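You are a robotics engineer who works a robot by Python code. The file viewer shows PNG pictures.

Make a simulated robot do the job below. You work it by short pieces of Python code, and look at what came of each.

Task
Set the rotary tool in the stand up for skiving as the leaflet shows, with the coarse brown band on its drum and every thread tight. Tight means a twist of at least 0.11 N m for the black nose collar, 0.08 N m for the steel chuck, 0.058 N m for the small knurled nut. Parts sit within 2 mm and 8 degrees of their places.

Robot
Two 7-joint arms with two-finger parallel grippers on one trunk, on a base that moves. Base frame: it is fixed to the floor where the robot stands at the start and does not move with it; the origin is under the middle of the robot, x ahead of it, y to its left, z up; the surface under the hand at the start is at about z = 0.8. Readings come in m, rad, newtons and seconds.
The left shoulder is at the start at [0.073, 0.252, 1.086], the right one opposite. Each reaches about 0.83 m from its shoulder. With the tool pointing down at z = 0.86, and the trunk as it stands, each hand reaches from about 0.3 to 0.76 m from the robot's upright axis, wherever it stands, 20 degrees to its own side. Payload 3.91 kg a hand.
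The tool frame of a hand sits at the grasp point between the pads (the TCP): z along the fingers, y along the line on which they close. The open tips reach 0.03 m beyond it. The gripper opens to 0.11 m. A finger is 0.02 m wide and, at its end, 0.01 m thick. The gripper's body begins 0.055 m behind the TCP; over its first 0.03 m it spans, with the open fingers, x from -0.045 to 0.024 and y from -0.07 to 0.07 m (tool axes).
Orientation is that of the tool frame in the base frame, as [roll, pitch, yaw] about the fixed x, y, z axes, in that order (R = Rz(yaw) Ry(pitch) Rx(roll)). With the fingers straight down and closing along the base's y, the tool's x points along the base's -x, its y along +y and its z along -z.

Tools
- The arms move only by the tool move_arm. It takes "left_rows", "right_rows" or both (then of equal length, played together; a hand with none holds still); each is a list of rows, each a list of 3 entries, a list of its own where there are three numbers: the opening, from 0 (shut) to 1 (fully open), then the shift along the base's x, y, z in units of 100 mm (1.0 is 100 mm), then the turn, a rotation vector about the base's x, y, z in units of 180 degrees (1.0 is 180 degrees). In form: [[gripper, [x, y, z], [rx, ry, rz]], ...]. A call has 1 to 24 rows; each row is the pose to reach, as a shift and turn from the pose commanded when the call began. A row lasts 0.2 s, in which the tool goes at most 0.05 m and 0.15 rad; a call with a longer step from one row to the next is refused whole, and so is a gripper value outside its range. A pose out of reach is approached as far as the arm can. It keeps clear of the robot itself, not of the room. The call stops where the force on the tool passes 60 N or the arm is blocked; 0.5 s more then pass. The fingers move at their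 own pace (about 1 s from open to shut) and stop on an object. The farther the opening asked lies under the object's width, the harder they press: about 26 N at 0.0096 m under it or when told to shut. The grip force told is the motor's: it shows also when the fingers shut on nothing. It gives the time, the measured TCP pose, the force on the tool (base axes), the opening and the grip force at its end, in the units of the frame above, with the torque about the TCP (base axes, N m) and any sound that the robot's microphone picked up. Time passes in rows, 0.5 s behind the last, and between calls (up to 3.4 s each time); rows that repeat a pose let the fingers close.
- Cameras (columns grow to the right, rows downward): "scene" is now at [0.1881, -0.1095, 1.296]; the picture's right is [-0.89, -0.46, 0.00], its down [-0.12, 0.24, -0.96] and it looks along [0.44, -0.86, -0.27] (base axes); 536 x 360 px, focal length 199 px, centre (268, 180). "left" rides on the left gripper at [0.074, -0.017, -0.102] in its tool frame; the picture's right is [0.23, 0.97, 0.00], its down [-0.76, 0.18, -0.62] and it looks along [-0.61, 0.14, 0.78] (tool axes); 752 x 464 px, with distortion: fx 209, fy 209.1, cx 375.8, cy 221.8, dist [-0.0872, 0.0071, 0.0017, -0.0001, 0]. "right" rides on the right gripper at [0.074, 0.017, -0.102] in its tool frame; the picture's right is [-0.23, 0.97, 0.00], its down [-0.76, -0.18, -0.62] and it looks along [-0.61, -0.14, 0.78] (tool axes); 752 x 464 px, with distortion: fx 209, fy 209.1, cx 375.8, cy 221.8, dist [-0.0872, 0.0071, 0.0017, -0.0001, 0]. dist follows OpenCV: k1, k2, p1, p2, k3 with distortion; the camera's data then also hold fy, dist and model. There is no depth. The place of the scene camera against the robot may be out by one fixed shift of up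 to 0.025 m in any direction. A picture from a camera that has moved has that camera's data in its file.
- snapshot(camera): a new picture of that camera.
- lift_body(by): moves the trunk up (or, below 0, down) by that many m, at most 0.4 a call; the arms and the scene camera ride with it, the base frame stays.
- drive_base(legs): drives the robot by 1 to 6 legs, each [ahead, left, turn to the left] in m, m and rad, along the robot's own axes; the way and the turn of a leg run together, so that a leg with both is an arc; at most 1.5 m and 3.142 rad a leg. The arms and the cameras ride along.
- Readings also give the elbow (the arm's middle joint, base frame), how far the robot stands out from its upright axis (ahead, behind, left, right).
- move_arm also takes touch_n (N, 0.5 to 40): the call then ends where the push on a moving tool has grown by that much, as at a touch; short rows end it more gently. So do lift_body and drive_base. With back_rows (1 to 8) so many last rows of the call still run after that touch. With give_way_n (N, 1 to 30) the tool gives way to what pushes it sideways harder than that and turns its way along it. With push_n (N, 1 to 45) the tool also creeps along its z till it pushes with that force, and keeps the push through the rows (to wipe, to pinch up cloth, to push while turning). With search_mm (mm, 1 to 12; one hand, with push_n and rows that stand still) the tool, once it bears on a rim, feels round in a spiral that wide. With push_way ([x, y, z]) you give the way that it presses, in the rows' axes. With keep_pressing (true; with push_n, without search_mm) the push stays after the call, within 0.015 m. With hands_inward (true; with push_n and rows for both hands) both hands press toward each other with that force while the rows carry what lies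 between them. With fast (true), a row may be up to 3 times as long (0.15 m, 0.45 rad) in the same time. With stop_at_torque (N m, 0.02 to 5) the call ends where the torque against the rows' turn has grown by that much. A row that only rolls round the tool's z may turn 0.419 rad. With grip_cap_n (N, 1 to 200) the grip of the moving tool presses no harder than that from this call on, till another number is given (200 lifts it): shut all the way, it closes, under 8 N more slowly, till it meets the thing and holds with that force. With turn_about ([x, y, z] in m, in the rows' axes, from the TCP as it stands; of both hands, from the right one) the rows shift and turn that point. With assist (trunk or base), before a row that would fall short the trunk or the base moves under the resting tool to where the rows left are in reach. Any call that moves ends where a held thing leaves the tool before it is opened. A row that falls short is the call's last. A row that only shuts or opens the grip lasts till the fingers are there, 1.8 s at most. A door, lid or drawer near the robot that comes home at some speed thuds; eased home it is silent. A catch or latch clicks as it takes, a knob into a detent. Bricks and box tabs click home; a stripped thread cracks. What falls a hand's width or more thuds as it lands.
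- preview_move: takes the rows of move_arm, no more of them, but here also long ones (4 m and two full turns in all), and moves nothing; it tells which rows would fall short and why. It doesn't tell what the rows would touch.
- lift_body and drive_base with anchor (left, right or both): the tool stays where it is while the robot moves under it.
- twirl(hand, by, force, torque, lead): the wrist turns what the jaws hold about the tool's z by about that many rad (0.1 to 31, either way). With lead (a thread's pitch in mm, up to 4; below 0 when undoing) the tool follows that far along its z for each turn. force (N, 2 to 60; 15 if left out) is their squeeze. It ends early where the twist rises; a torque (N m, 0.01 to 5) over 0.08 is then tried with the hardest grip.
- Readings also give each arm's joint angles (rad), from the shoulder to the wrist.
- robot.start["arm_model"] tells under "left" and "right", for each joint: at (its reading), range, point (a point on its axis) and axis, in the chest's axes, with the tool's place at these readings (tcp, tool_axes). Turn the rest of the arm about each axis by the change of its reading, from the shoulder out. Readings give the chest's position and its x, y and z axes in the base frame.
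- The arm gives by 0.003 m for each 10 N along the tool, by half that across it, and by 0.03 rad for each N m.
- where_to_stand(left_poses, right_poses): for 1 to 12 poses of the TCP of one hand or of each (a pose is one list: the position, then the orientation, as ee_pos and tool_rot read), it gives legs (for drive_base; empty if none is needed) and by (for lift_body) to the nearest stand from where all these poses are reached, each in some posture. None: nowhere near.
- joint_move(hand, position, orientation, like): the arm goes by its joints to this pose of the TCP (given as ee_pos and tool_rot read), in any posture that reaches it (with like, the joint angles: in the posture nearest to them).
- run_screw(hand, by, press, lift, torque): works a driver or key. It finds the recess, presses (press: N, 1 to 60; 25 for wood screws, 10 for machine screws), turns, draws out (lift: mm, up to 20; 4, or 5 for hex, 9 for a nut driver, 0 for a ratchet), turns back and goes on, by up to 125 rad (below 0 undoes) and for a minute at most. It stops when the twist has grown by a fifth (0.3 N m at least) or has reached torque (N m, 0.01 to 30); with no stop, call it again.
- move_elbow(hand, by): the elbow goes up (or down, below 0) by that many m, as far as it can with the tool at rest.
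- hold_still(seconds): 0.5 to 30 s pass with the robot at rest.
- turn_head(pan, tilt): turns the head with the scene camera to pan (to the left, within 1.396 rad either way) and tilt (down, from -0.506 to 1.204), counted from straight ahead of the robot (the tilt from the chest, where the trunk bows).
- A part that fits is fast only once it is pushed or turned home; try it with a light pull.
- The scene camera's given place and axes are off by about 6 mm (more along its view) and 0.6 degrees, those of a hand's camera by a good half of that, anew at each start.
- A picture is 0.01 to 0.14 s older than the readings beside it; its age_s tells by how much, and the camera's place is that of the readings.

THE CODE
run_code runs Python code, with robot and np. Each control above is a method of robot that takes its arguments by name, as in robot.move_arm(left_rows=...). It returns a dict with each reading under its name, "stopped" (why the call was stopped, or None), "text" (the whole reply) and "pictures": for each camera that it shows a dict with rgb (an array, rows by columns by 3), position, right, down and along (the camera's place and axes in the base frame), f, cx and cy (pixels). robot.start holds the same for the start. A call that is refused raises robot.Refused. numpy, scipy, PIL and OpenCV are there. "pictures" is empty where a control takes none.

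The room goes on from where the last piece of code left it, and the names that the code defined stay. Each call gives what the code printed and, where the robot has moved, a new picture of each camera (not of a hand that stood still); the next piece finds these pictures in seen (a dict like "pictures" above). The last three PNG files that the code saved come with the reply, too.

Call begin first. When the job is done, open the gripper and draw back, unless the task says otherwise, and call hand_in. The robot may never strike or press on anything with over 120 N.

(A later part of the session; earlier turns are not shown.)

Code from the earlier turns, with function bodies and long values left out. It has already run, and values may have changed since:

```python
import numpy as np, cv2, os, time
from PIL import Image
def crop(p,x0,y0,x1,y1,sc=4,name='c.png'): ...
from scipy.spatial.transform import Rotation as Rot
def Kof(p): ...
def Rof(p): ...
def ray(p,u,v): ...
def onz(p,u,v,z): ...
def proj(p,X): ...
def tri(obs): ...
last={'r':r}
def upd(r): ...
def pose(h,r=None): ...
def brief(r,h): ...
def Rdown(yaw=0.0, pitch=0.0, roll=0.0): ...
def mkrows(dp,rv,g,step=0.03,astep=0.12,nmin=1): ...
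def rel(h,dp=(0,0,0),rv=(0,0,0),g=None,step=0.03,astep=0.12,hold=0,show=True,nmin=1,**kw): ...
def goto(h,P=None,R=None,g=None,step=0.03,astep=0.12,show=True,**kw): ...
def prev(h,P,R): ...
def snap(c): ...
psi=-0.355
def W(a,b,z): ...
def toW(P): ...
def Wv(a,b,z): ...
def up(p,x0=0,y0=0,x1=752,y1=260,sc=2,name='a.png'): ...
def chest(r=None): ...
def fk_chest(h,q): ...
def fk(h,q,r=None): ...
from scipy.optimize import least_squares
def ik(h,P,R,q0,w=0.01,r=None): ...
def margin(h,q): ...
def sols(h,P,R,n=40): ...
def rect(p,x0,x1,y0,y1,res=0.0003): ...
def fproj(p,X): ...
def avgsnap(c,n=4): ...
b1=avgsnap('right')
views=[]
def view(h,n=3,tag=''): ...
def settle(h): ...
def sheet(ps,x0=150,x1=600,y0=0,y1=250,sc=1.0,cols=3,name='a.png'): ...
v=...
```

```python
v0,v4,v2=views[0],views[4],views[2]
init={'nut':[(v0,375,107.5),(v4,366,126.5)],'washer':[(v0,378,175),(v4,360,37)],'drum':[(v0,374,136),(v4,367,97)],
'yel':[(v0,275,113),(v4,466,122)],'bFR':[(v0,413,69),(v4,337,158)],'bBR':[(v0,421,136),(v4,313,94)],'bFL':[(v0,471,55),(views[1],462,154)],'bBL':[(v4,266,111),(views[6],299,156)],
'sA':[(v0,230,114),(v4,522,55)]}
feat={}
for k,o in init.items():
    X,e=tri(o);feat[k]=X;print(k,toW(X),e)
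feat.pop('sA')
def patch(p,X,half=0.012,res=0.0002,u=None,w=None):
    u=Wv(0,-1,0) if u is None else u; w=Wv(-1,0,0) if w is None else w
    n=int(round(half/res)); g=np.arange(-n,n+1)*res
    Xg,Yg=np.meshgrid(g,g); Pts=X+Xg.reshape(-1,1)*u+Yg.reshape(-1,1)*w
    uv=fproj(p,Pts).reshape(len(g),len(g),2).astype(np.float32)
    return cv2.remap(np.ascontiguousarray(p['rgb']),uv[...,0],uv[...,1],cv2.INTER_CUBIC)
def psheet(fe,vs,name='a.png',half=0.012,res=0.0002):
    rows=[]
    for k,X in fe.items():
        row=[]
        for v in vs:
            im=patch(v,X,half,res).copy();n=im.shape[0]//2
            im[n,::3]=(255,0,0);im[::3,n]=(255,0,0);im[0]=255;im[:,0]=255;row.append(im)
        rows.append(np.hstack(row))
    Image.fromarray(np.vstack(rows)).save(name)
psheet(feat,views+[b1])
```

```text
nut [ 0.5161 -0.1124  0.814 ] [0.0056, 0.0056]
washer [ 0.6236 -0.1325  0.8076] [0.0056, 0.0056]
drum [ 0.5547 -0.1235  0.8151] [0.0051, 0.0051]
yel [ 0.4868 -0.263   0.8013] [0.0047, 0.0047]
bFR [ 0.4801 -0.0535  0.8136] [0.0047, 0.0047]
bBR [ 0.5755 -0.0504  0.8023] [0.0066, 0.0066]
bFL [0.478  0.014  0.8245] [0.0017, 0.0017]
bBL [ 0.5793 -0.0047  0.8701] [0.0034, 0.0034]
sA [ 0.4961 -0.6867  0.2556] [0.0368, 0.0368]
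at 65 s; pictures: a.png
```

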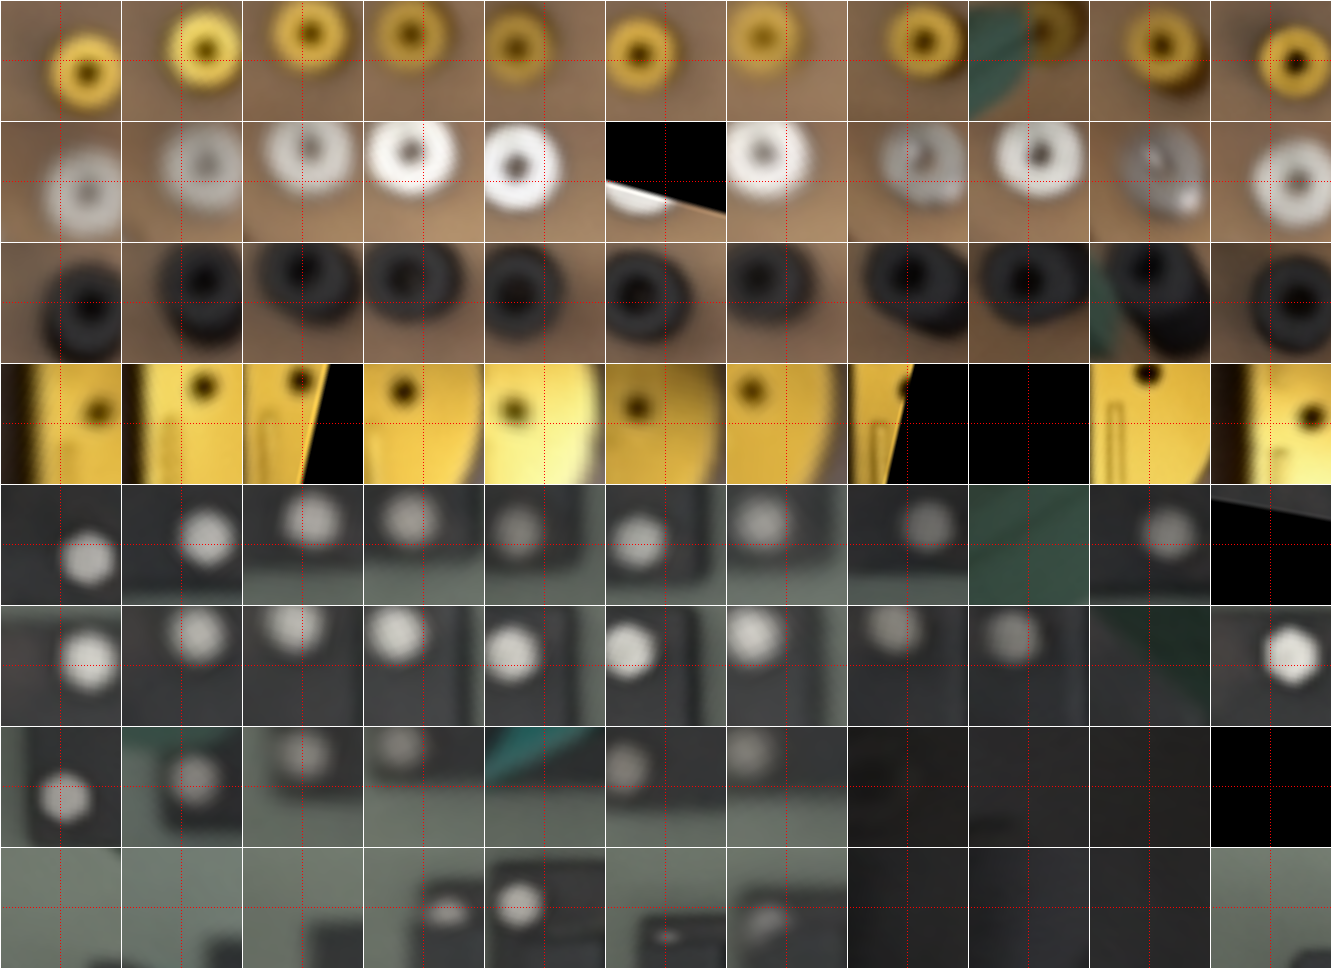

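```python
from scipy import ndimage as ndi
def blob(p,X,sig,sign,search=0.009,res=0.0002):
    half=search+3*sig; im=patch(p,X,half,res).astype(float); g=im.mean(2)
    Lg=-sign*ndi.gaussian_laplace(g,sig/res)*(sig/res)**2
    n=g.shape[0]//2; yy,xx=np.mgrid[:g.shape[0],:g.shape[1]]
    M=np.where(np.hypot(xx-n,yy-n)*res<search,Lg,-1e9); j,i=np.unravel_index(M.argmax(),M.shape)
    dx=0.5*(Lg[j,i-1]-Lg[j,i+1])/(Lg[j,i-1]-2*Lg[j,i]+Lg[j,i+1]); dy=0.5*(Lg[j-1,i]-Lg[j+1,i])/(Lg[j-1,i]-2*Lg[j,i]+Lg[j+1,i])
    Y=X+(i+dx-n)*res*Wv(0,-1,0)+(j+dy-n)*res*Wv(-1,0,0)
    return fproj(p,Y)[0],Lg[j,i]
b1['h']='right';b1['tag']='b1'
VS=views+[b1]
use={'nut':([0,1,2,3,4,5,6,7,9,10],0.0015,-1),'washer':([0,1,2,3,4,6,8,10],0.0015,-1),'drum':([0,1,2,3,4,5,6,7,8,10],0.002,-1),'yel':([0,1,3,4,5,6,10],0.0018,-1),
'bFR':([0,1,2,3,4,5,6,7,9],0.0035,1),'bBR':([0,1,2,3,4,5,6,7,8,10],0.0035,1),'bFL':([0,1,2,3,5,6],0.0035,1)}
obs=[]
for k,(ii,sg,sn) in use.items():
    for i in ii:
        uv,st=blob(VS[i],feat[k],sg,sn,search=0.0095 if k!='drum' else 0.009); obs.append((k,i,uv))
def corr(p,c):
    q=dict(p); R=Rof(p); q['position']=p['position']+R@c[:3]; R2=R@Rot.from_rotvec(c[3:6]).as_matrix()
    q['right'],q['down'],q['along']=R2.T
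    if len(c)>6: q['f']=p['f']*(1+c[6]);q['fy']=p.get('fy',p['f'])*(1+c[6])
    return q
def BA(obs,VS,feat,nc=6,c0=None):
    ks=sorted(set(o[0] for o in obs))
    def res(x):
        cs={i:corr(VS[i],x[:nc]) for i in set(o[1] for o in obs)}
        return np.concatenate([fproj(cs[i],x[nc+3*ks.index(k):nc+3*ks.index(k)+3])[0]-uv for k,i,uv in obs])
    x0=np.r_[np.zeros(nc) if c0 is None else c0,np.concatenate([feat[k] for k in ks])]
    o=least_squares(res,x0,loss='soft_l1',f_scale=0.2,x_scale=0.001)
    cov=np.linalg.inv(o.jac.T@o.jac)*np.median(np.abs(o.fun))**2*2.2
    return o.x[:nc],{k:o.x[nc+3*j:nc+3*j+3] for j,k in enumerate(ks)},o.fun.reshape(-1,2),np.sqrt(np.diag(cov))
c,F,e,sd=BA(obs,VS,feat)
print(c,sd[:9]);print({k:toW(v) for k,v in F.items()});print(np.sqrt((e**2).mean()),np.median(np.abs(e)))
for i in range(len(VS)): print(i,[(o[0],ee.round(2).tolist()) for o,ee in zip(obs,e) if o[1]==i])
```

```text
[ 0.0036  0.0503 -0.0621  0.0023  0.0006  0.0123] [0.0005 0.0177 0.0217 0.0022 0.0026 0.0024 0.0004 0.0004 0.0279]
{'bBR': array([ 0.5776, -0.0511,  0.8867]), 'bFL': array([0.4793, 0.0264, 0.8865]), 'bFR': array([ 0.4796, -0.0516,  0.8868]), 'drum': array([ 0.5553, -0.124 ,  0.8966]), 'nut': array([ 0.5162, -0.1119,  0.8882]), 'washer': array([ 0.6252, -0.1335,  0.8841]), 'yel': array([ 0.4887, -0.2604,  0.8883])}
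14.127554703580392 0.1822488399504607
0 [('nut', [0.12, 0.18]), ('washer', [0.0, 0.61]), ('drum', [0.07, 0.36]), ('yel', [-0.17, 0.23]), ('bFR', [0.18, -0.0]), ('bBR', [0.15, 0.32]), ('bFL', [0.13, -0.06])]
1 [('nut', [-0.18, 0.19]), ('washer', [-0.08, 0.4]), ('drum', [-8.39, 3.46]), ('yel', [-0.38, -0.06]), ('bFR', [-0.34, 0.22]), ('bBR', [-0.2, 0.2]), ('bFL', [-0.24, 0.17])]
2 [('nut', [0.26, -0.2]), ('washer', [0.38, 0.01]), ('drum', [0.16, -0.4]), ('bFR', [0.2, -0.25]), ('bBR', [0.23, -0.14]), ('bFL', [0.23, -0.09])]
3 [('nut', [-0.17, 0.0]), ('washer', [-0.12, 0.33]), ('drum', [129.74, 83.51]), ('yel', [-0.42, 0.07]), ('bFR', [0.08, -0.02]), ('bBR', [-0.07, 0.14]), ('bFL', [0.06, 0.19])]
4 [('nut', [0.08, 0.1]), ('washer', [0.24, 0.49]), ('drum', [-1.66, 6.91]), ('yel', [0.16, 0.19]), ('bFR', [-0.01, 0.54]), ('bBR', [-0.11, 0.28])]
5 [('nut', [-0.07, -0.18]), ('drum', [0.45, -0.06]), ('yel', [-0.5, 0.06]), ('bFR', [-0.13, -0.16]), ('bBR', [-0.06, -0.01]), ('bFL', [-0.03, -0.18])]
6 [('nut', [0.01, -0.66]), ('washer', [-0.08, -0.55]), ('drum', [0.01, -0.85]), ('yel', [0.05, -1.03]), ('bFR', [0.1, -0.46]), ('bBR', [-0.13, -0.55]), ('bFL', [0.19, -0.16])]
7 [('nut', [-0.05, 0.4]), ('drum', [0.04, 0.48]), ('bFR', [-0.08, -0.01]), ('bBR', [0.09, 0.17])]
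8 [('washer', [-0.24, -0.2]), ('drum', [-0.71, -1.1]), ('bBR', [-0.16, -0.77])]
9 [('nut', [0.4, -0.11]), ('bFR', [0.24, 0.07])]
10 [('nut', [-0.06, -0.35]), ('washer', [0.17, -0.29]), ('drum', [0.26, -0.13]), ('yel', [0.25, -0.2]), ('bBR', [-0.29, -0.55])]
at 65 s; pictures: none, as the robot has not moved
```

```python
r=goto('right',W(0.50,-0.14,0.95),Rdown(psi+1.57),show=False,step=0.02)
Fg={k:W(*toW(v)[:2],feat[k][2]) for k,v in F.items()}
for i in range(8):
    d=Wv(0.01*(1 if i%2==0 else -1),0,0)
    r=rel('right',d,show=False,hold=2); p=view('right')
    uv=[blob(p,Fg[k],use[k][1],use[k][2])[0] for k in('nut','bFR')]
    print(toW(p['P']),toW(p['position']),toW(fk('right',r['right_joint angles'])[0]),p['along'],uv[0].round(2),uv[1].round(2))
```

```text
[ 0.5095 -0.1382  0.9512] [ 0.4919 -0.2139  1.0516] [ 0.5094 -0.139   0.9509] [ 0.336   0.5221 -0.7839] [369.45 166.65] [406.23 199.92]
[ 0.5006 -0.1403  0.9507] [ 0.4834 -0.2135  1.0522] [ 0.5003 -0.1387  0.9503] [ 0.3377  0.5208 -0.7841] [363.11 168.36] [400.35 201.3 ]
[ 0.5119 -0.1387  0.9495] [ 0.4931 -0.214   1.0504] [ 0.5106 -0.1386  0.9499] [ 0.3362  0.5231 -0.7832] [370.48 166.96] [407.1  200.23]
[ 0.5017 -0.1391  0.9493] [ 0.483  -0.2137  1.0527] [ 0.5007 -0.1387  0.9509] [ 0.3387  0.5204 -0.7839] [362.91 168.26] [400.26 201.24]
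[ 0.511  -0.1396  0.9499] [ 0.4937 -0.2152  1.0519] [ 0.5108 -0.1395  0.9497] [ 0.3383  0.5215 -0.7833] [370.95 166.74] [407.51 200.06]
[ 0.5003 -0.1393  0.95  ] [ 0.4839 -0.2145  1.0503] [ 0.5005 -0.139   0.9498] [ 0.3375  0.5215 -0.7837] [362.86 168.61] [400.43 201.46]
[ 0.5106 -0.141   0.9507] [ 0.4922 -0.2146  1.0514] [ 0.5104 -0.139   0.9505] [ 0.3366  0.5206 -0.7847] [370.39 167.14] [406.98 200.27]
[ 0.5001 -0.1392  0.9498] [ 0.4824 -0.2145  1.0508] [ 0.5009 -0.1391  0.9503] [ 0.338   0.5214 -0.7836] [362.5  168.76] [400.07 201.59]
at 72 s; pictures: scene, right
```

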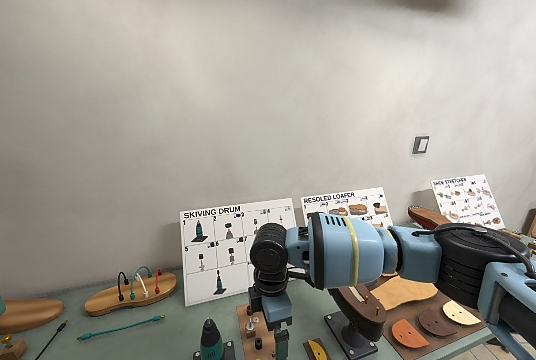

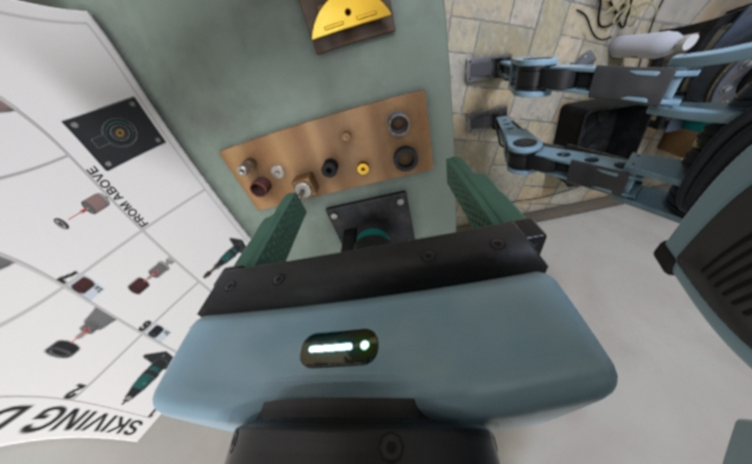

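```python
# nominal mount as the readings give it
def mount(vs):
    t=np.mean([(v['position']-v['P'])@v['R'] for v in vs],0); Rm=Rot.from_matrix([v['R'].T@Rof(v) for v in vs]).mean().as_matrix(); return t,Rm
MT={'right':mount(views)};print(MT)
r=goto('right',W(0.52,-0.14,1.05),None,show=False,step=0.02)
for a,b,z,yaw,pt in [(0.50,-0.14,1.05,0.7,0.0),(0.50,-0.14,1.05,0,0.45),(0.62,-0.12,1.05,0,-0.45),(0.5,-0.12,1.06,-0.8,0),(0.5,-0.12,1.06,-1.57,0)]:
    r=goto('right',W(a,b,z),Rdown(psi+yaw,pt),show=False,astep=0.14);r=settle('right');brief(r,'right');view('right')
sheet(views[-5:])
```

```text
{'right': (array([ 0.0745,  0.0184, -0.101 ]), array([[-0.2271, -0.7615, -0.607 ],
       [ 0.9739, -0.1779, -0.1412],
       [-0.0005, -0.6232,  0.782 ]]))}
right t 76.3 pos [0.3561, -0.4783, 1.0509] rot [-3.14, 0.001, -2.795] F [-0.3, 0.2, 0.3] T [0.02, -0.02, 0.04] open 0.1101 gf 0.1 stopped None ["right joints allow a turn about the tool's z of: [2.618, -3.316]"]
right t 78.3 pos [0.3548, -0.4768, 1.0497] rot [-3.141, 0.446, 2.788] F [0.7, 0.4, -0.1] T [0.03, 0.0, 0.04] open 0.1101 gf 0.0 stopped None ["right joints allow a turn about the tool's z of: [1.92, -4.363]"]
right t 80.8 pos [0.4612, -0.4982, 1.0499] rot [-3.14, -0.352, 2.789] F [0.0, -0.6, -0.4] T [-0.01, -0.01, 0.01] open 0.1101 gf 0.0 stopped None ["right joints allow a turn about the tool's z of: [2.618, -3.316]"]
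right t 83.3 pos [0.3636, -0.458, 1.0622] rot [-3.14, -0.008, 1.988] F [-0.8, -1.0, -0.5] T [0.01, -0.02, 0.01] open 0.1101 gf 0.1 stopped None ["right joints allow a turn about the tool's z of: [1.047, -4.887]"]
right t 85.4 pos [0.3613, -0.4593, 1.0592] rot [3.14, 0.003, 1.214] F [0.4, 0.3, 0.8] T [0.01, -0.01, 0.03] open 0.1101 gf 0.0 stopped None ["right joints allow a turn about the tool's z of: [0.349, -5.585]"]
at 85 s; pictures: scene, right, a.png
```

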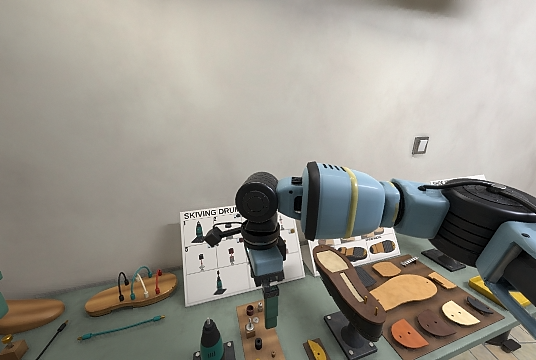

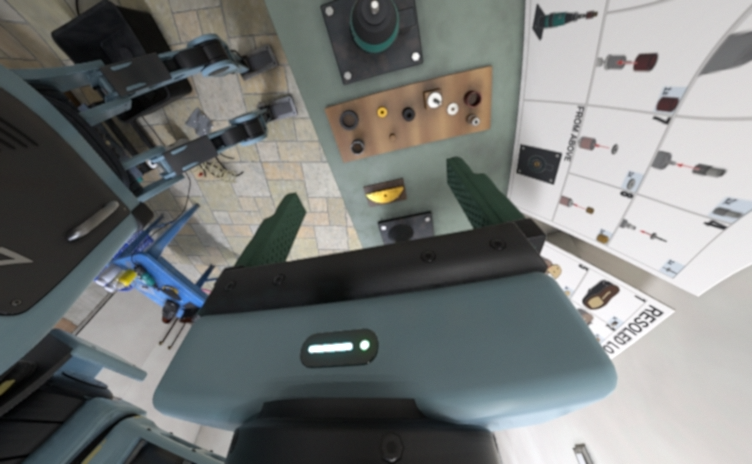

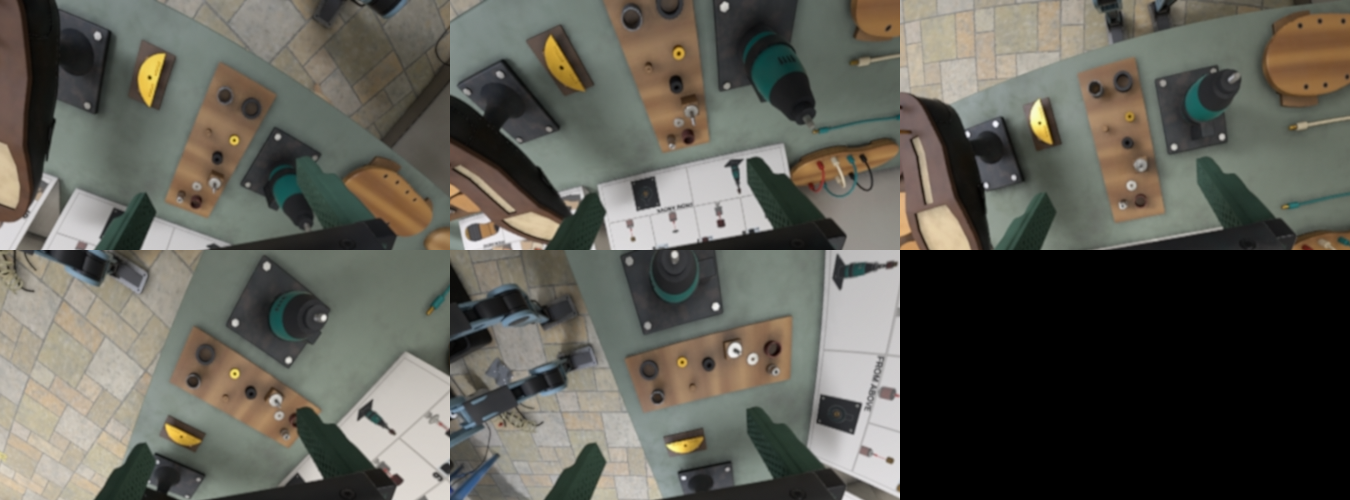

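```python
MT['right']=mount(views)
def fuse(p):
    t,Rm=MT[p['h']]
    Rc=Rof(p)@Rm.T
    R=Rot.from_matrix([Rc,p['R']]).mean(weights=[3,1]).as_matrix()
    return 0.5*(p['position']-R@t)+0.5*p['P'],R
CAL={'right':np.r_[c[0],0,0,c[3:6]],'left':np.zeros(6)}
# keep only the observable (horizontal) part of the first solution as a start
zc=MT['right'][1].T@np.array([0,0,1.]); CAL['right'][:3]=c[:3]-zc*(zc@c[:3])
def camat(p,P,R,cal=None):
    t,Rm=MT[p['h']]; cal=CAL[p['h']] if cal is None else cal
    q=dict(p); q['position']=P+R@(t+Rm@cal[:3]); R2=R@Rm@Rot.from_rotvec(cal[3:6]).as_matrix()
    q['right'],q['down'],q['along']=R2.T; q['Pf']=P;q['Rf']=R; return q
def cam(p): return camat(p,*fuse(p))
dz=Fg['nut'][2]-F['nut'][2]
feat={k:v+np.array([0,0,dz]) for k,v in F.items()}
feat['bBL']=feat['bBR']+feat['bFL']-feat['bFR']
use['bBL']=([],0.0035,1)
VS=[v for v in views]
psheet(feat,[cam(v) for v in VS],half=0.008,res=0.00025)
```

```text
at 85 s; pictures: a.png
```

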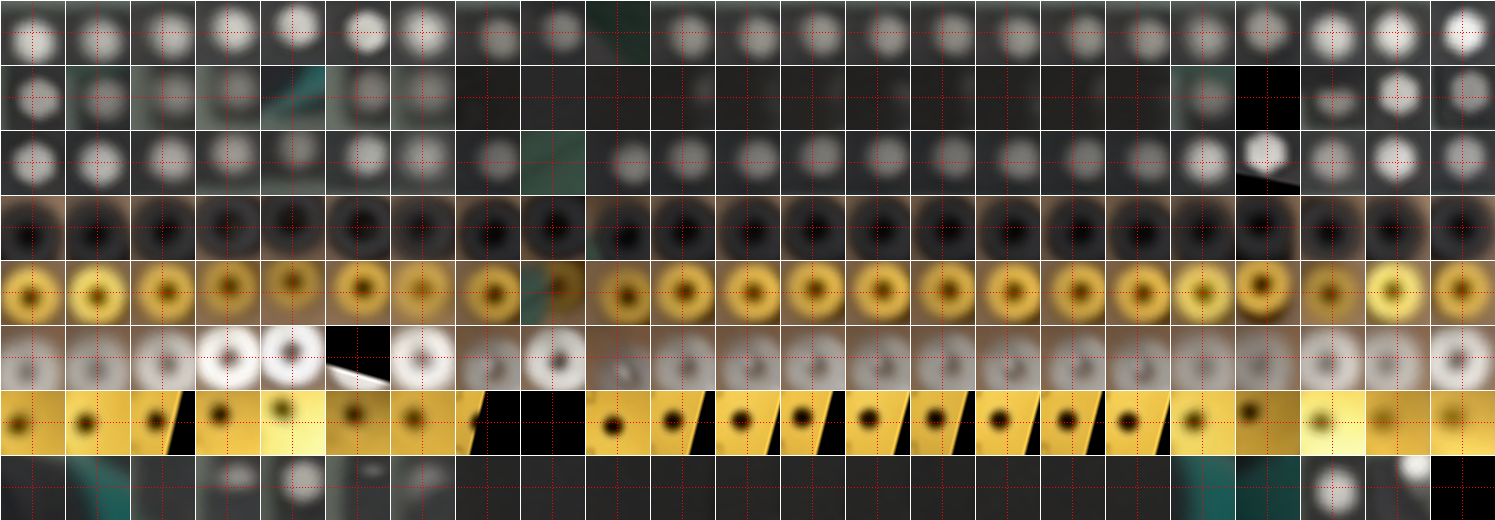

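```python
al=list(range(23))
ex_=lambda *e:[i for i in al if i not in e]
useI={'bBR':ex_(9),'bFL':[0,1,2,3,5,6,18,21],'bFR':ex_(8,19),'drum':ex_(9),'nut':ex_(8),'washer':[0,1,2,3,4,6,8,18,20,21,22],'yel':[0,1,3,4,5,6,9,10,11,12,13,14,15,16,17,18,19,20],'bBL':[4,20]}
obs=[]
for k,ii in useI.items():
    for i in ii:
        uv,st=blob(cam(VS[i]),feat[k],use[k][1],use[k][2],search=0.004); obs.append((k,i,uv))
def fullBA(obs,VS,feat,hs=('right',),fixfeat=(),withf=False):
    ks=sorted(set(o[0] for o in obs)-set(fixfeat)); iv=sorted(set(o[1] for o in obs)); fz={i:fuse(VS[i]) for i in iv}
    nc=6*len(hs)+1
    byv={i:[(k,uv) for k,j,uv in obs if j==i] for i in iv}
    def unpack(x):
        cal={h:x[6*j:6*j+6] for j,h in enumerate(hs)}
        Fe=dict(feat);Fe.update({k:x[nc+3*j:nc+3*j+3] for j,k in enumerate(ks)}); d=x[nc+3*len(ks):].reshape(-1,6); return cal,Fe,d
    def res(x):
        cal,Fe,d=unpack(x); out=[]
        for j,i in enumerate(iv):
            P,R=fz[i]; q=camat(VS[i],P+d[j,:3],Rot.from_rotvec(d[j,3:]).as_matrix()@R,cal.get(VS[i]['h']))
            q['f']=q['f']*(1+x[nc-1]);q['fy']=q['fy']*(1+x[nc-1])
            out.append(((fproj(q,np.array([Fe[k] for k,_ in byv[i]]))-np.array([uv for _,uv in byv[i]]))/0.12).ravel())
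        pri=np.concatenate([np.r_[cal[h][:3]/0.005,cal[h][3:]/0.01] for h in hs])
        return np.r_[np.concatenate(out),(d/np.r_[[0.0005]*3,[0.001]*3]).ravel(),pri,x[nc-1]/(0.02 if withf else 1e-6)]
    x0=np.r_[np.concatenate([CAL[h] for h in hs]),0,np.concatenate([feat[k] for k in ks]) if ks else [],np.zeros(6*len(iv))]
    o=least_squares(res,x0,loss='soft_l1',f_scale=1.5,x_scale=0.001,max_nfev=30)
    sd=np.sqrt(np.diag(np.linalg.inv(o.jac.T@o.jac)))
    cal,Fe,d=unpack(o.x); e=o.fun[:2*len(obs)]*0.12
    print('rms px',np.sqrt((e**2).mean()),'med',np.median(np.abs(e)),'pose rms',d.std(0),'f',o.x[nc-1],sd[nc-1]); print('cal',cal,'sd',sd[:nc-1])
    return cal,Fe,dict(zip(iv,d))
t0=time.time()
cal,Fe,dd=fullBA(obs,VS,feat,withf=True);print({k:toW(v) for k,v in Fe.items()})
cal,Fe,dd=fullBA(obs,VS,feat);print({k:toW(v) for k,v in Fe.items()},time.time()-t0)
print(MT['right'][1]@cal['right'][:3])
```

```text
rms px 0.10207595680395513 med 0.04607106077736489 pose rms [0.0005 0.0003 0.0004 0.0003 0.0003 0.0006] f 0.004160501158531102 0.0018310243853116468
cal {'right': array([ 0.0037,  0.0044, -0.0044,  0.0042,  0.0031,  0.0047])} sd [0.0004 0.0009 0.0012 0.0014 0.0021 0.0024]
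{'bBR': array([ 0.5774, -0.0506,  0.8132]), 'bFL': array([0.4791, 0.0265, 0.8115]), 'bFR': array([ 0.48  , -0.0518,  0.8134]), 'drum': array([ 0.5556, -0.1234,  0.8239]), 'nut': array([ 0.5168, -0.1117,  0.8157]), 'washer': array([ 0.6261, -0.1322,  0.8082]), 'yel': array([ 0.4905, -0.2593,  0.8157]), 'bBL': array([0.5765, 0.0271, 0.813 ])}
rms px 0.10451700228043798 med 0.04621005378854193 pose rms [0.0005 0.0003 0.0004 0.0003 0.0003 0.0006] f 1.2565678580768918e-09 1.0000003769445115e-06
cal {'right': array([ 0.0036,  0.0047, -0.0037,  0.0043,  0.0034,  0.0046])} sd [0.0004 0.0009 0.001  0.0014 0.0021 0.0024]
{'bBR': array([ 0.5775, -0.0503,  0.8132]), 'bFL': array([0.479 , 0.0269, 0.8115]), 'bFR': array([ 0.4799, -0.0515,  0.8133]), 'drum': array([ 0.5557, -0.1233,  0.8239]), 'nut': array([ 0.5168, -0.1115,  0.8157]), 'washer': array([ 0.6263, -0.1321,  0.8082]), 'yel': array([ 0.4905, -0.2594,  0.8158]), 'bBL': array([0.5766, 0.0277, 0.8126])} 27.18376088142395
[-0.0021  0.0032 -0.0058]
at 85 s; pictures: none, as the robot has not moved
```

```python
CAL['right']=cal['right'];feat=Fe
def toolcam(p): return camat(p,np.zeros(3),np.eye(3))
def overlay(p,polys,x0,y0,x1,y1,sc=8,flip=False,gain=1.0):
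    im=cv2.resize(np.ascontiguousarray(p['rgb'][y0:y1,x0:x1]),None,fx=sc,fy=sc,interpolation=cv2.INTER_CUBIC)
    if gain!=1: im=(255*(im/255.)**(1/gain)).astype(np.uint8)
    for pl in polys:
        col=(255,0,0)
        if isinstance(pl,tuple): pl,col=pl
        uv=(fproj(p,np.array(pl))-[x0,y0]+0.5)*sc-0.5
        cv2.polylines(im,[np.round(uv*16).astype(np.int32)],False,col,1,cv2.LINE_AA,4)
    return im[::-1,::-1].copy() if flip else im
def fingers(op):
    out=[]
    for s_ in(1,-1):
        y=s_*op/2
        out.append([[0.01,y,-0.02],[0.01,y,0.03],[-0.01,y,0.03],[-0.01,y,-0.02]])
        out.append([[0.01,y,0.03],[0.01,y+s_*0.01,0.03],[0.01,y+s_*0.01,0.01]])
    return out
def save(im,name='a.png'): Image.fromarray(im).save(name)
r=goto('right',W(0.6,-0.14,1.06),Rdown(psi,0.0),show=False,astep=0.14)
r=goto('right',W(0.66,-0.14,1.08),Rdown(psi,0.5),show=False)
fv=[]
for g in (1.0,0.25,0.0):
    r=rel('right',g=g,show=False,hold=5);p=avgsnap('right',4);p['h']='right';p['op']=r['right_opening'];fv.append(p);print(p['op'])
save(np.hstack([overlay(toolcam(fv[0]),fingers(fv[0]['op']),260,170,330,250,8,gain=1.6),overlay(toolcam(fv[0]),fingers(fv[0]['op']),430,140,500,220,8,gain=1.6)]),'a.png')
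save(np.hstack([overlay(toolcam(p),fingers(p['op']),335,155,425,245,8,gain=1.6) for p in fv[1:]]),'b.png')
```

```text
0.1101
0.0269
0.0
at 95 s; pictures: scene, right, a.png, b.png
```

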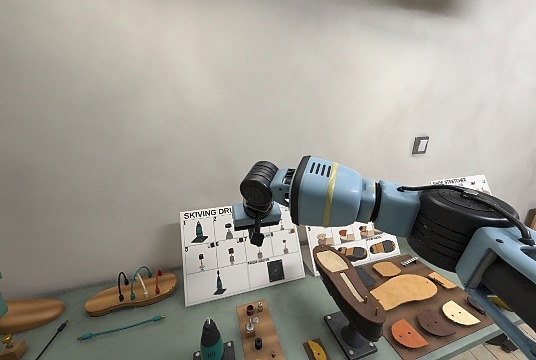

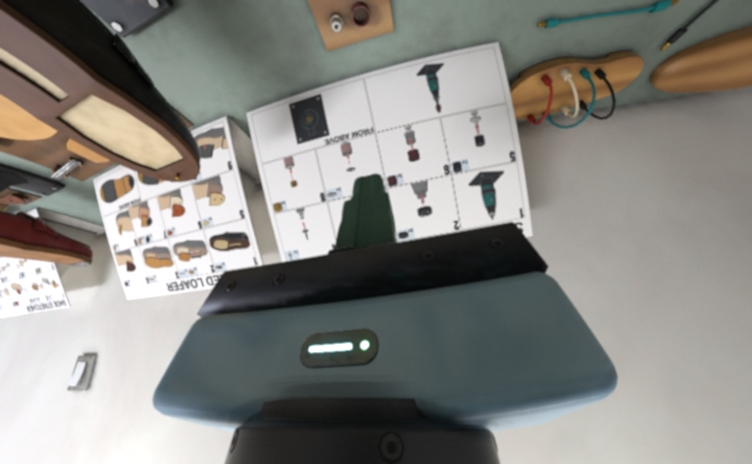

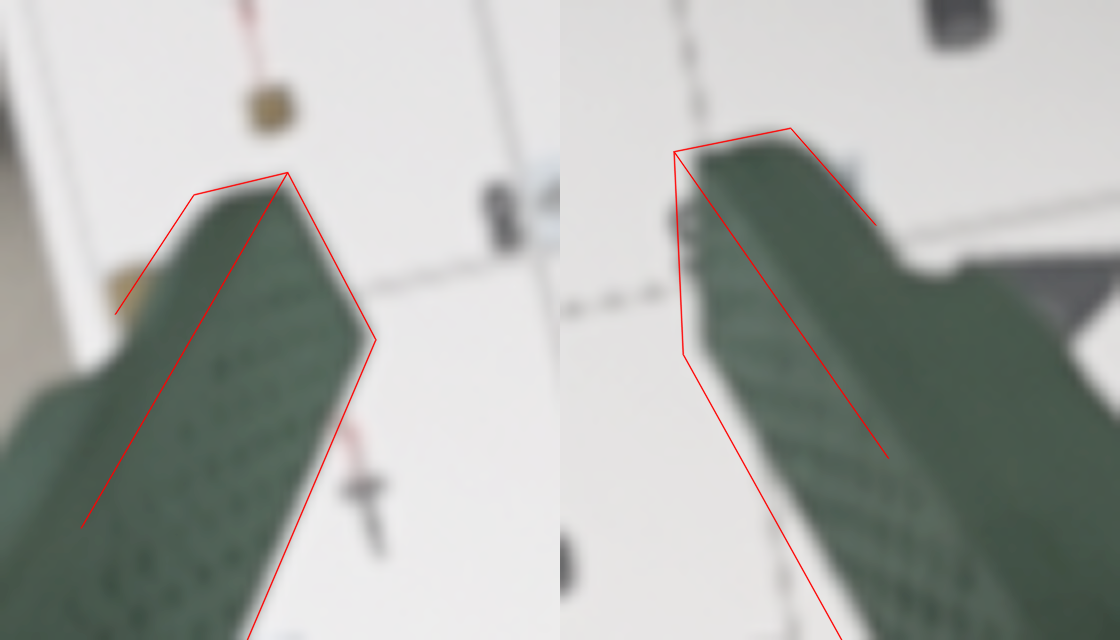

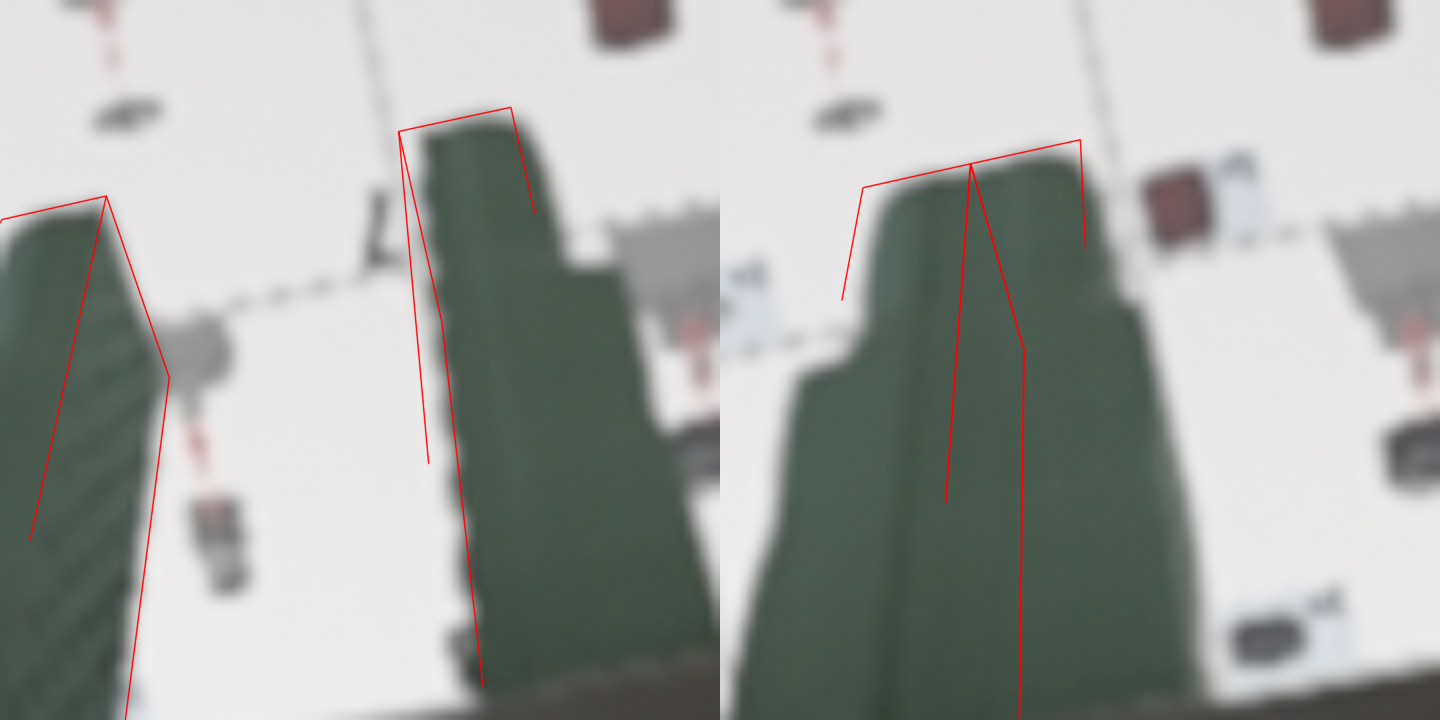

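```python
def cur(h):
    # fused present pose from the hand reading and the camera's reading
    p=snap(h);p['h']=h;p['P'],p['R']=pose(h);return fuse(p)
def go(h,P=None,R=None,g=None,step=0.02,astep=0.14,show=False,hold=1,**kw):
    for it in range(6):
        p0,R0=cur(h) if h in MT else pose(h)
        dp=np.zeros(3) if P is None else np.array(P,float)-p0
        rv=np.zeros(3) if R is None else Rot.from_matrix(R@R0.T).as_rotvec()
        n=max(np.linalg.norm(dp)/step,np.linalg.norm(rv)/astep)
        f=min(1,(22-hold)/max(n,1e-6)*0.999)
        r=rel(h,dp*f,rv*f,g,step,astep,hold=hold if f==1 else 0,show=False,**kw)
        bad=r['stopped'] or 'short' in r['text'] or 'sound' in r['text']
        if bad or (show and f==1): brief(r,h)
        if bad or f==1: return r
r=go('right',W(0.6,-0.08,1.08),Rdown(psi),g=0.6)
i0=len(views)
for yaw in (0,-1.57,0.0,1.57,3.14):
    r=go('right',W(0.528,-0.012,1.045),Rdown(psi+yaw),show=True);view('right')
sheet(views[i0:],280,470,40,240,2.5)
```

```text
right t 98.0 pos [0.4262, -0.3674, 1.046] rot [3.139, -0.006, 2.786] F [0.6, 0.0, -0.7] T [-0.01, -0.03, -0.02] open 0.0662 gf 0.0 stopped None ["right joints allow a turn about the tool's z of: [1.92, -4.014]"]
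right t 101.0 pos [0.4265, -0.3672, 1.045] rot [-3.136, -0.004, 1.216] F [-1.8, -0.1, 0.3] T [0.0, 0.0, -0.01] open 0.0662 gf 0.0 stopped None ["right joints allow a turn about the tool's z of: [0.349, -5.585]"]
right t 103.7 pos [0.4283, -0.3652, 1.0444] rot [3.137, 0.003, 2.793] F [-0.3, -0.5, -0.1] T [0.02, 0.04, 0.02] open 0.0662 gf 0.0 stopped None ["right joints allow a turn about the tool's z of: [1.92, -4.014]"]
right t 106.6 pos [0.4252, -0.3662, 1.0451] rot [3.141, 0.003, -1.931] F [0.0, 0.8, 0.0] T [0.0, -0.02, 0.0] open 0.0662 gf 0.0 stopped None ["right joints allow a turn about the tool's z of: [3.316, -2.618]"]
right t 109.3 pos [0.4268, -0.3679, 1.045] rot [-3.138, 0.001, -0.353] F [-0.4, 0.5, -0.9] T [0.04, 0.0, -0.03] open 0.0662 gf 0.0 stopped None ["right joints allow a turn about the tool's z of: [5.061, -0.873]"]
at 109 s; pictures: scene, right, a.png
```

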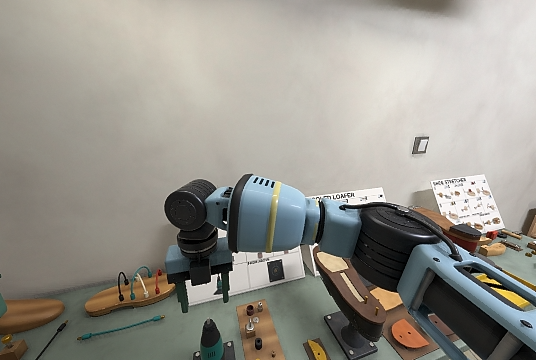

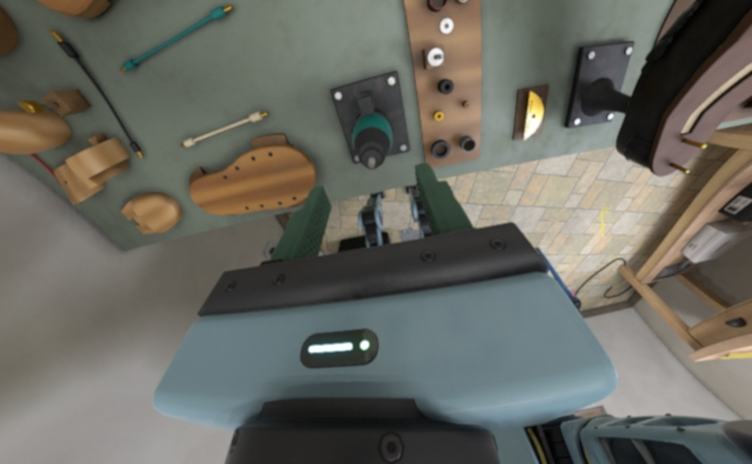

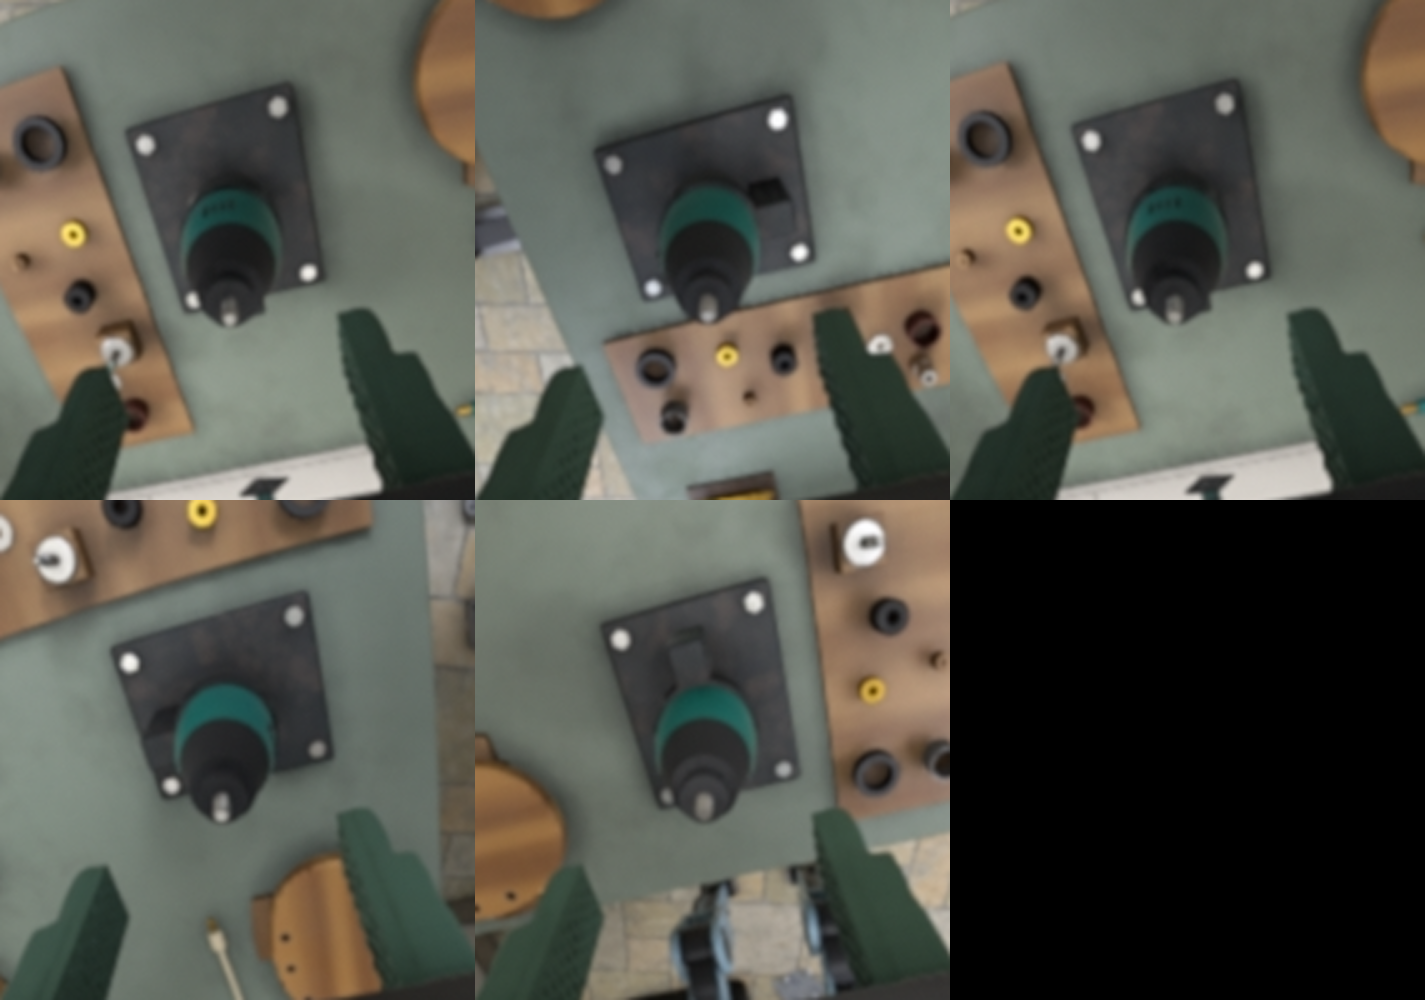

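```python
r=go('right',W(0.5,-0.14,1.10),Rdown(psi+1.57))
AX=W(0.528,-0.012,0)
def leftpose(az,d,zc,pitch=0.,axis=None):
    # left camera at distance d from the axis, at height zc; az=0: from the left side, az>0: toward the robot
    ax=AX if axis is None else axis
    zt=Wv(np.sin(az)*np.cos(pitch),-np.cos(az)*np.cos(pitch),-np.sin(pitch)); xt=Wv(np.sin(az)*np.sin(pitch),-np.cos(az)*np.sin(pitch),np.cos(pitch)); yt=np.cross(zt,xt)
    R=np.c_[xt,yt,zt]; c_=ax+np.array([0,0,zc])-d*Wv(np.sin(az),-np.cos(az),0)
    return c_-R@np.array([0.074,0,-0.102]),R
print(last['r']['left_joint angles'])
for az in (0,0.4):
    P,R=leftpose(az,0.15,1.01)
    print('az',az,toW(P))
    for m,q in sols('left',P,R,40)[:7]: print(round(m,2),q.round(2),toW(fk('left',q)[2][3]))
```

```text
[2.44, 0.702, -1.248, 1.915, -0.967, 1.995, -1.731]
az 0 [0.528 0.036 0.936]
0.97 [ 1.52  0.6  -1.6   1.35  0.03  0.82 -2.05] [0.3107 0.4142 1.0486]
0.96 [ 1.52  0.6  -1.6   1.35  0.04  0.82 -2.06] [0.3113 0.4141 1.0496]
0.94 [ 1.22  0.54 -1.09  1.35 -0.54  0.89 -1.7 ] [0.2773 0.3997 0.9832]
0.93 [ 1.54  0.6  -1.63  1.35  0.07  0.82 -2.08] [0.3131 0.414  1.0533]
0.9 [ 1.56  0.59 -1.67  1.35  0.11  0.82 -2.11] [0.3154 0.4136 1.058 ]
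0.89 [ 1.13  0.49 -0.93  1.35 -0.71  0.94 -1.6 ] [0.2664 0.3876 0.9627]
0.89 [ 1.13  0.49 -0.92  1.35 -0.72  0.95 -1.59] [0.2654 0.3863 0.9609]
az 0.4 [0.5093 0.0322 0.936 ]
0.77 [ 0.86  0.54 -0.79  1.74 -1.14  0.43 -1.27] [0.1994 0.4056 0.9209]
0.77 [ 0.94  0.6  -0.91  1.74 -0.94  0.34 -1.4 ] [0.2129 0.4212 0.9398]
0.77 [ 0.96  0.61 -0.94  1.74 -0.89  0.33 -1.44] [0.2156 0.4239 0.9437]
0.77 [ 1.19  0.71 -1.26  1.75 -0.02  0.22 -2.17] [0.2474 0.4459 0.9911]
0.77 [ 1.4   0.73 -1.55  1.75  0.74  0.29 -2.82] [0.2736 0.4519 1.0322]
0.77 [ 1.42  0.73 -1.58  1.75  0.8   0.3  -2.86] [0.2763 0.452  1.0366]
0.77 [ 1.42  0.73 -1.58  1.75  0.8   0.3  -2.87] [0.2764 0.452  1.0367]
at 112 s; pictures: scene, right
```

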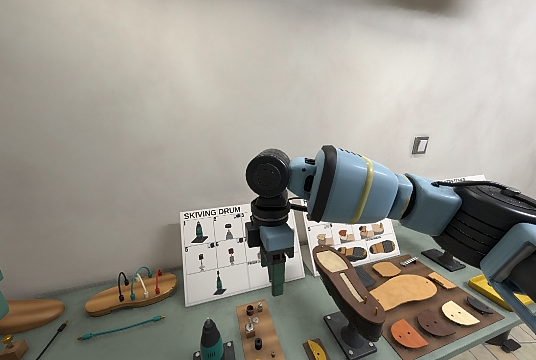

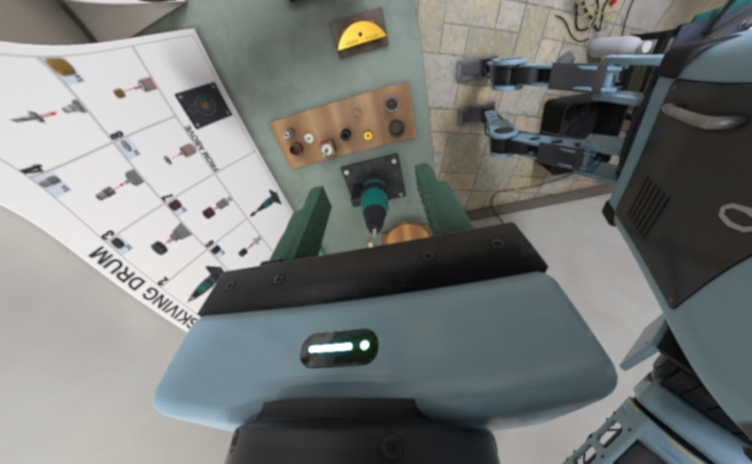

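```python
P,R=leftpose(0,0.24,1.01)
prev('left',P+[0,0,0.16],R)
r=go('left',P+[0,0,0.16],R,show=True,step=0.03)
print(r['left_joint angles'],toW(r['left_elbow']))
lv=[view('left')]
r=go('left',P,R,show=True)
print(r['left_joint angles'],toW(r['left_elbow']))
lv.append(view('left'))
```

```text
every row is in reach
left t 115.7 pos [0.4723, -0.2363, 1.0965] rot [-1.374, -1.567, 2.59] F [-0.5, -0.2, -0.2] T [-0.03, 0.0, -0.02] open 0.1101 gf 0.1 stopped None ["left joints allow a turn about the tool's z of: [1.92, -5.236]"]
[1.573, 0.869, -1.232, 1.6, -0.279, 0.89, -1.529] [0.271  0.4871 1.0938]
left t 118.0 pos [0.4725, -0.2376, 0.9367] rot [0.51, -1.569, 0.707] F [-0.2, 0.2, 0.2] T [-0.01, 0.02, 0.05] open 0.1101 gf 0.1 stopped None ["left joints allow a turn about the tool's z of: [1.571, -5.411]"]
[1.321, 0.74, -1.26, 1.346, -0.267, 1.005, -1.859] [0.2629 0.4562 1.0232]
at 118 s; pictures: scene, left
```

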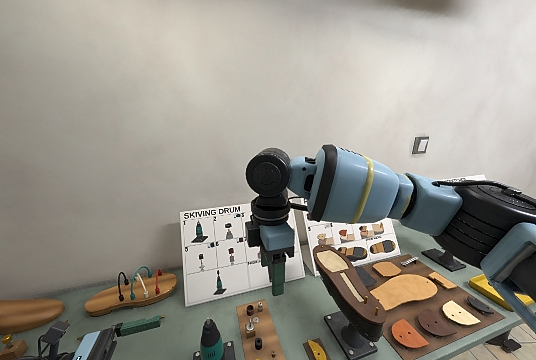

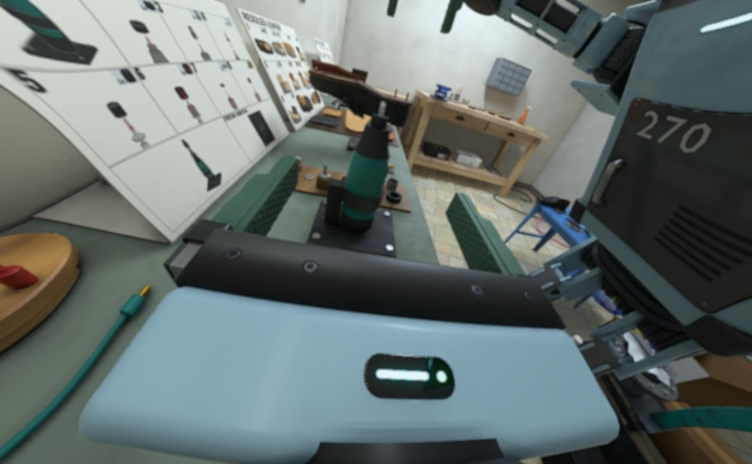

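```python
P,R=leftpose(-0.3,0.20,0.99)
r=go('left',P,R,show=True);lv.append(view('left'))
P,R=leftpose(-0.3,0.145,0.99)
r=go('left',P,R,show=True,step=0.01,touch_n=5);lv.append(view('left'))
MT['left']=mount(lv);print(MT['left'])
def side(p,zc,hw=0.03,hh=0.03,res=0.0001,axis=None,gain=1.3,grid=True):
    ax=(AX if axis is None else axis).copy();ax[2]=0
    d=ax-p['position'];d[2]=0;d/=np.linalg.norm(d);u=np.cross(d,[0,0,1])
    nx=int(round(hw/res));nz=int(round(hh/res))
    Xg,Zg=np.meshgrid(np.arange(-nx,nx+1)*res,zc-np.arange(-nz,nz+1)*res)
    uv=fproj(p,ax+Xg.reshape(-1,1)*u+Zg.reshape(-1,1)*np.array([0,0,1.])).reshape(2*nz+1,2*nx+1,2).astype(np.float32)
    im=cv2.remap(np.ascontiguousarray(p['rgb']),uv[...,0],uv[...,1],cv2.INTER_CUBIC)
    if gain!=1: im=(255*(im/255.)**(1/gain)).astype(np.uint8)
    if grid:
        im[::6,nx]=(255,0,0)
        for zmm in range(int(np.ceil((zc-hh)*1000)),int((zc+hh)*1000)+1):
            y=int(round((zc+hh-zmm/1000)/res)); y=min(y,2*nz)
            im[y,:(14 if zmm%5==0 else 6)]=(255,255,0)
            if zmm%5==0: cv2.putText(im,str(zmm),(16,y+4),0,0.4,(255,255,0),1); im[y,60::12]=(255,255,0)
        for xm in range(-int(hw*1000),int(hw*1000)+1):
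            x=min(2*nx,int(round(nx+xm/1000/res))); im[-(14 if xm%5==0 else 6):,x]=(255,255,0)
    return im
save(side(cam(lv[-1]),0.965,0.04,0.04))
```

```text
left t 119.4 pos [0.4839, -0.2895, 0.9143] rot [1.226, -1.569, -0.309] F [0.1, -1.3, 0.3] T [0.01, 0.03, 0.0] open 0.1101 gf 0.2 stopped None ["left joints allow a turn about the tool's z of: [1.222, -5.236]"]
left t 122.1 pos [0.4535, -0.3329, 0.9165] rot [0.948, -1.568, -0.028] F [-0.1, 0.0, 0.3] T [0.01, 0.03, -0.03] open 0.1101 gf 0.1 stopped None ["left joints allow a turn about the tool's z of: [1.222, -5.236]"]
(array([ 0.0742, -0.0174, -0.1017]), array([[ 0.2271, -0.7613, -0.6073],
       [ 0.9739,  0.177 ,  0.1423],
       [-0.0009, -0.6237,  0.7816]]))
at 122 s; pictures: scene, left, a.png
```

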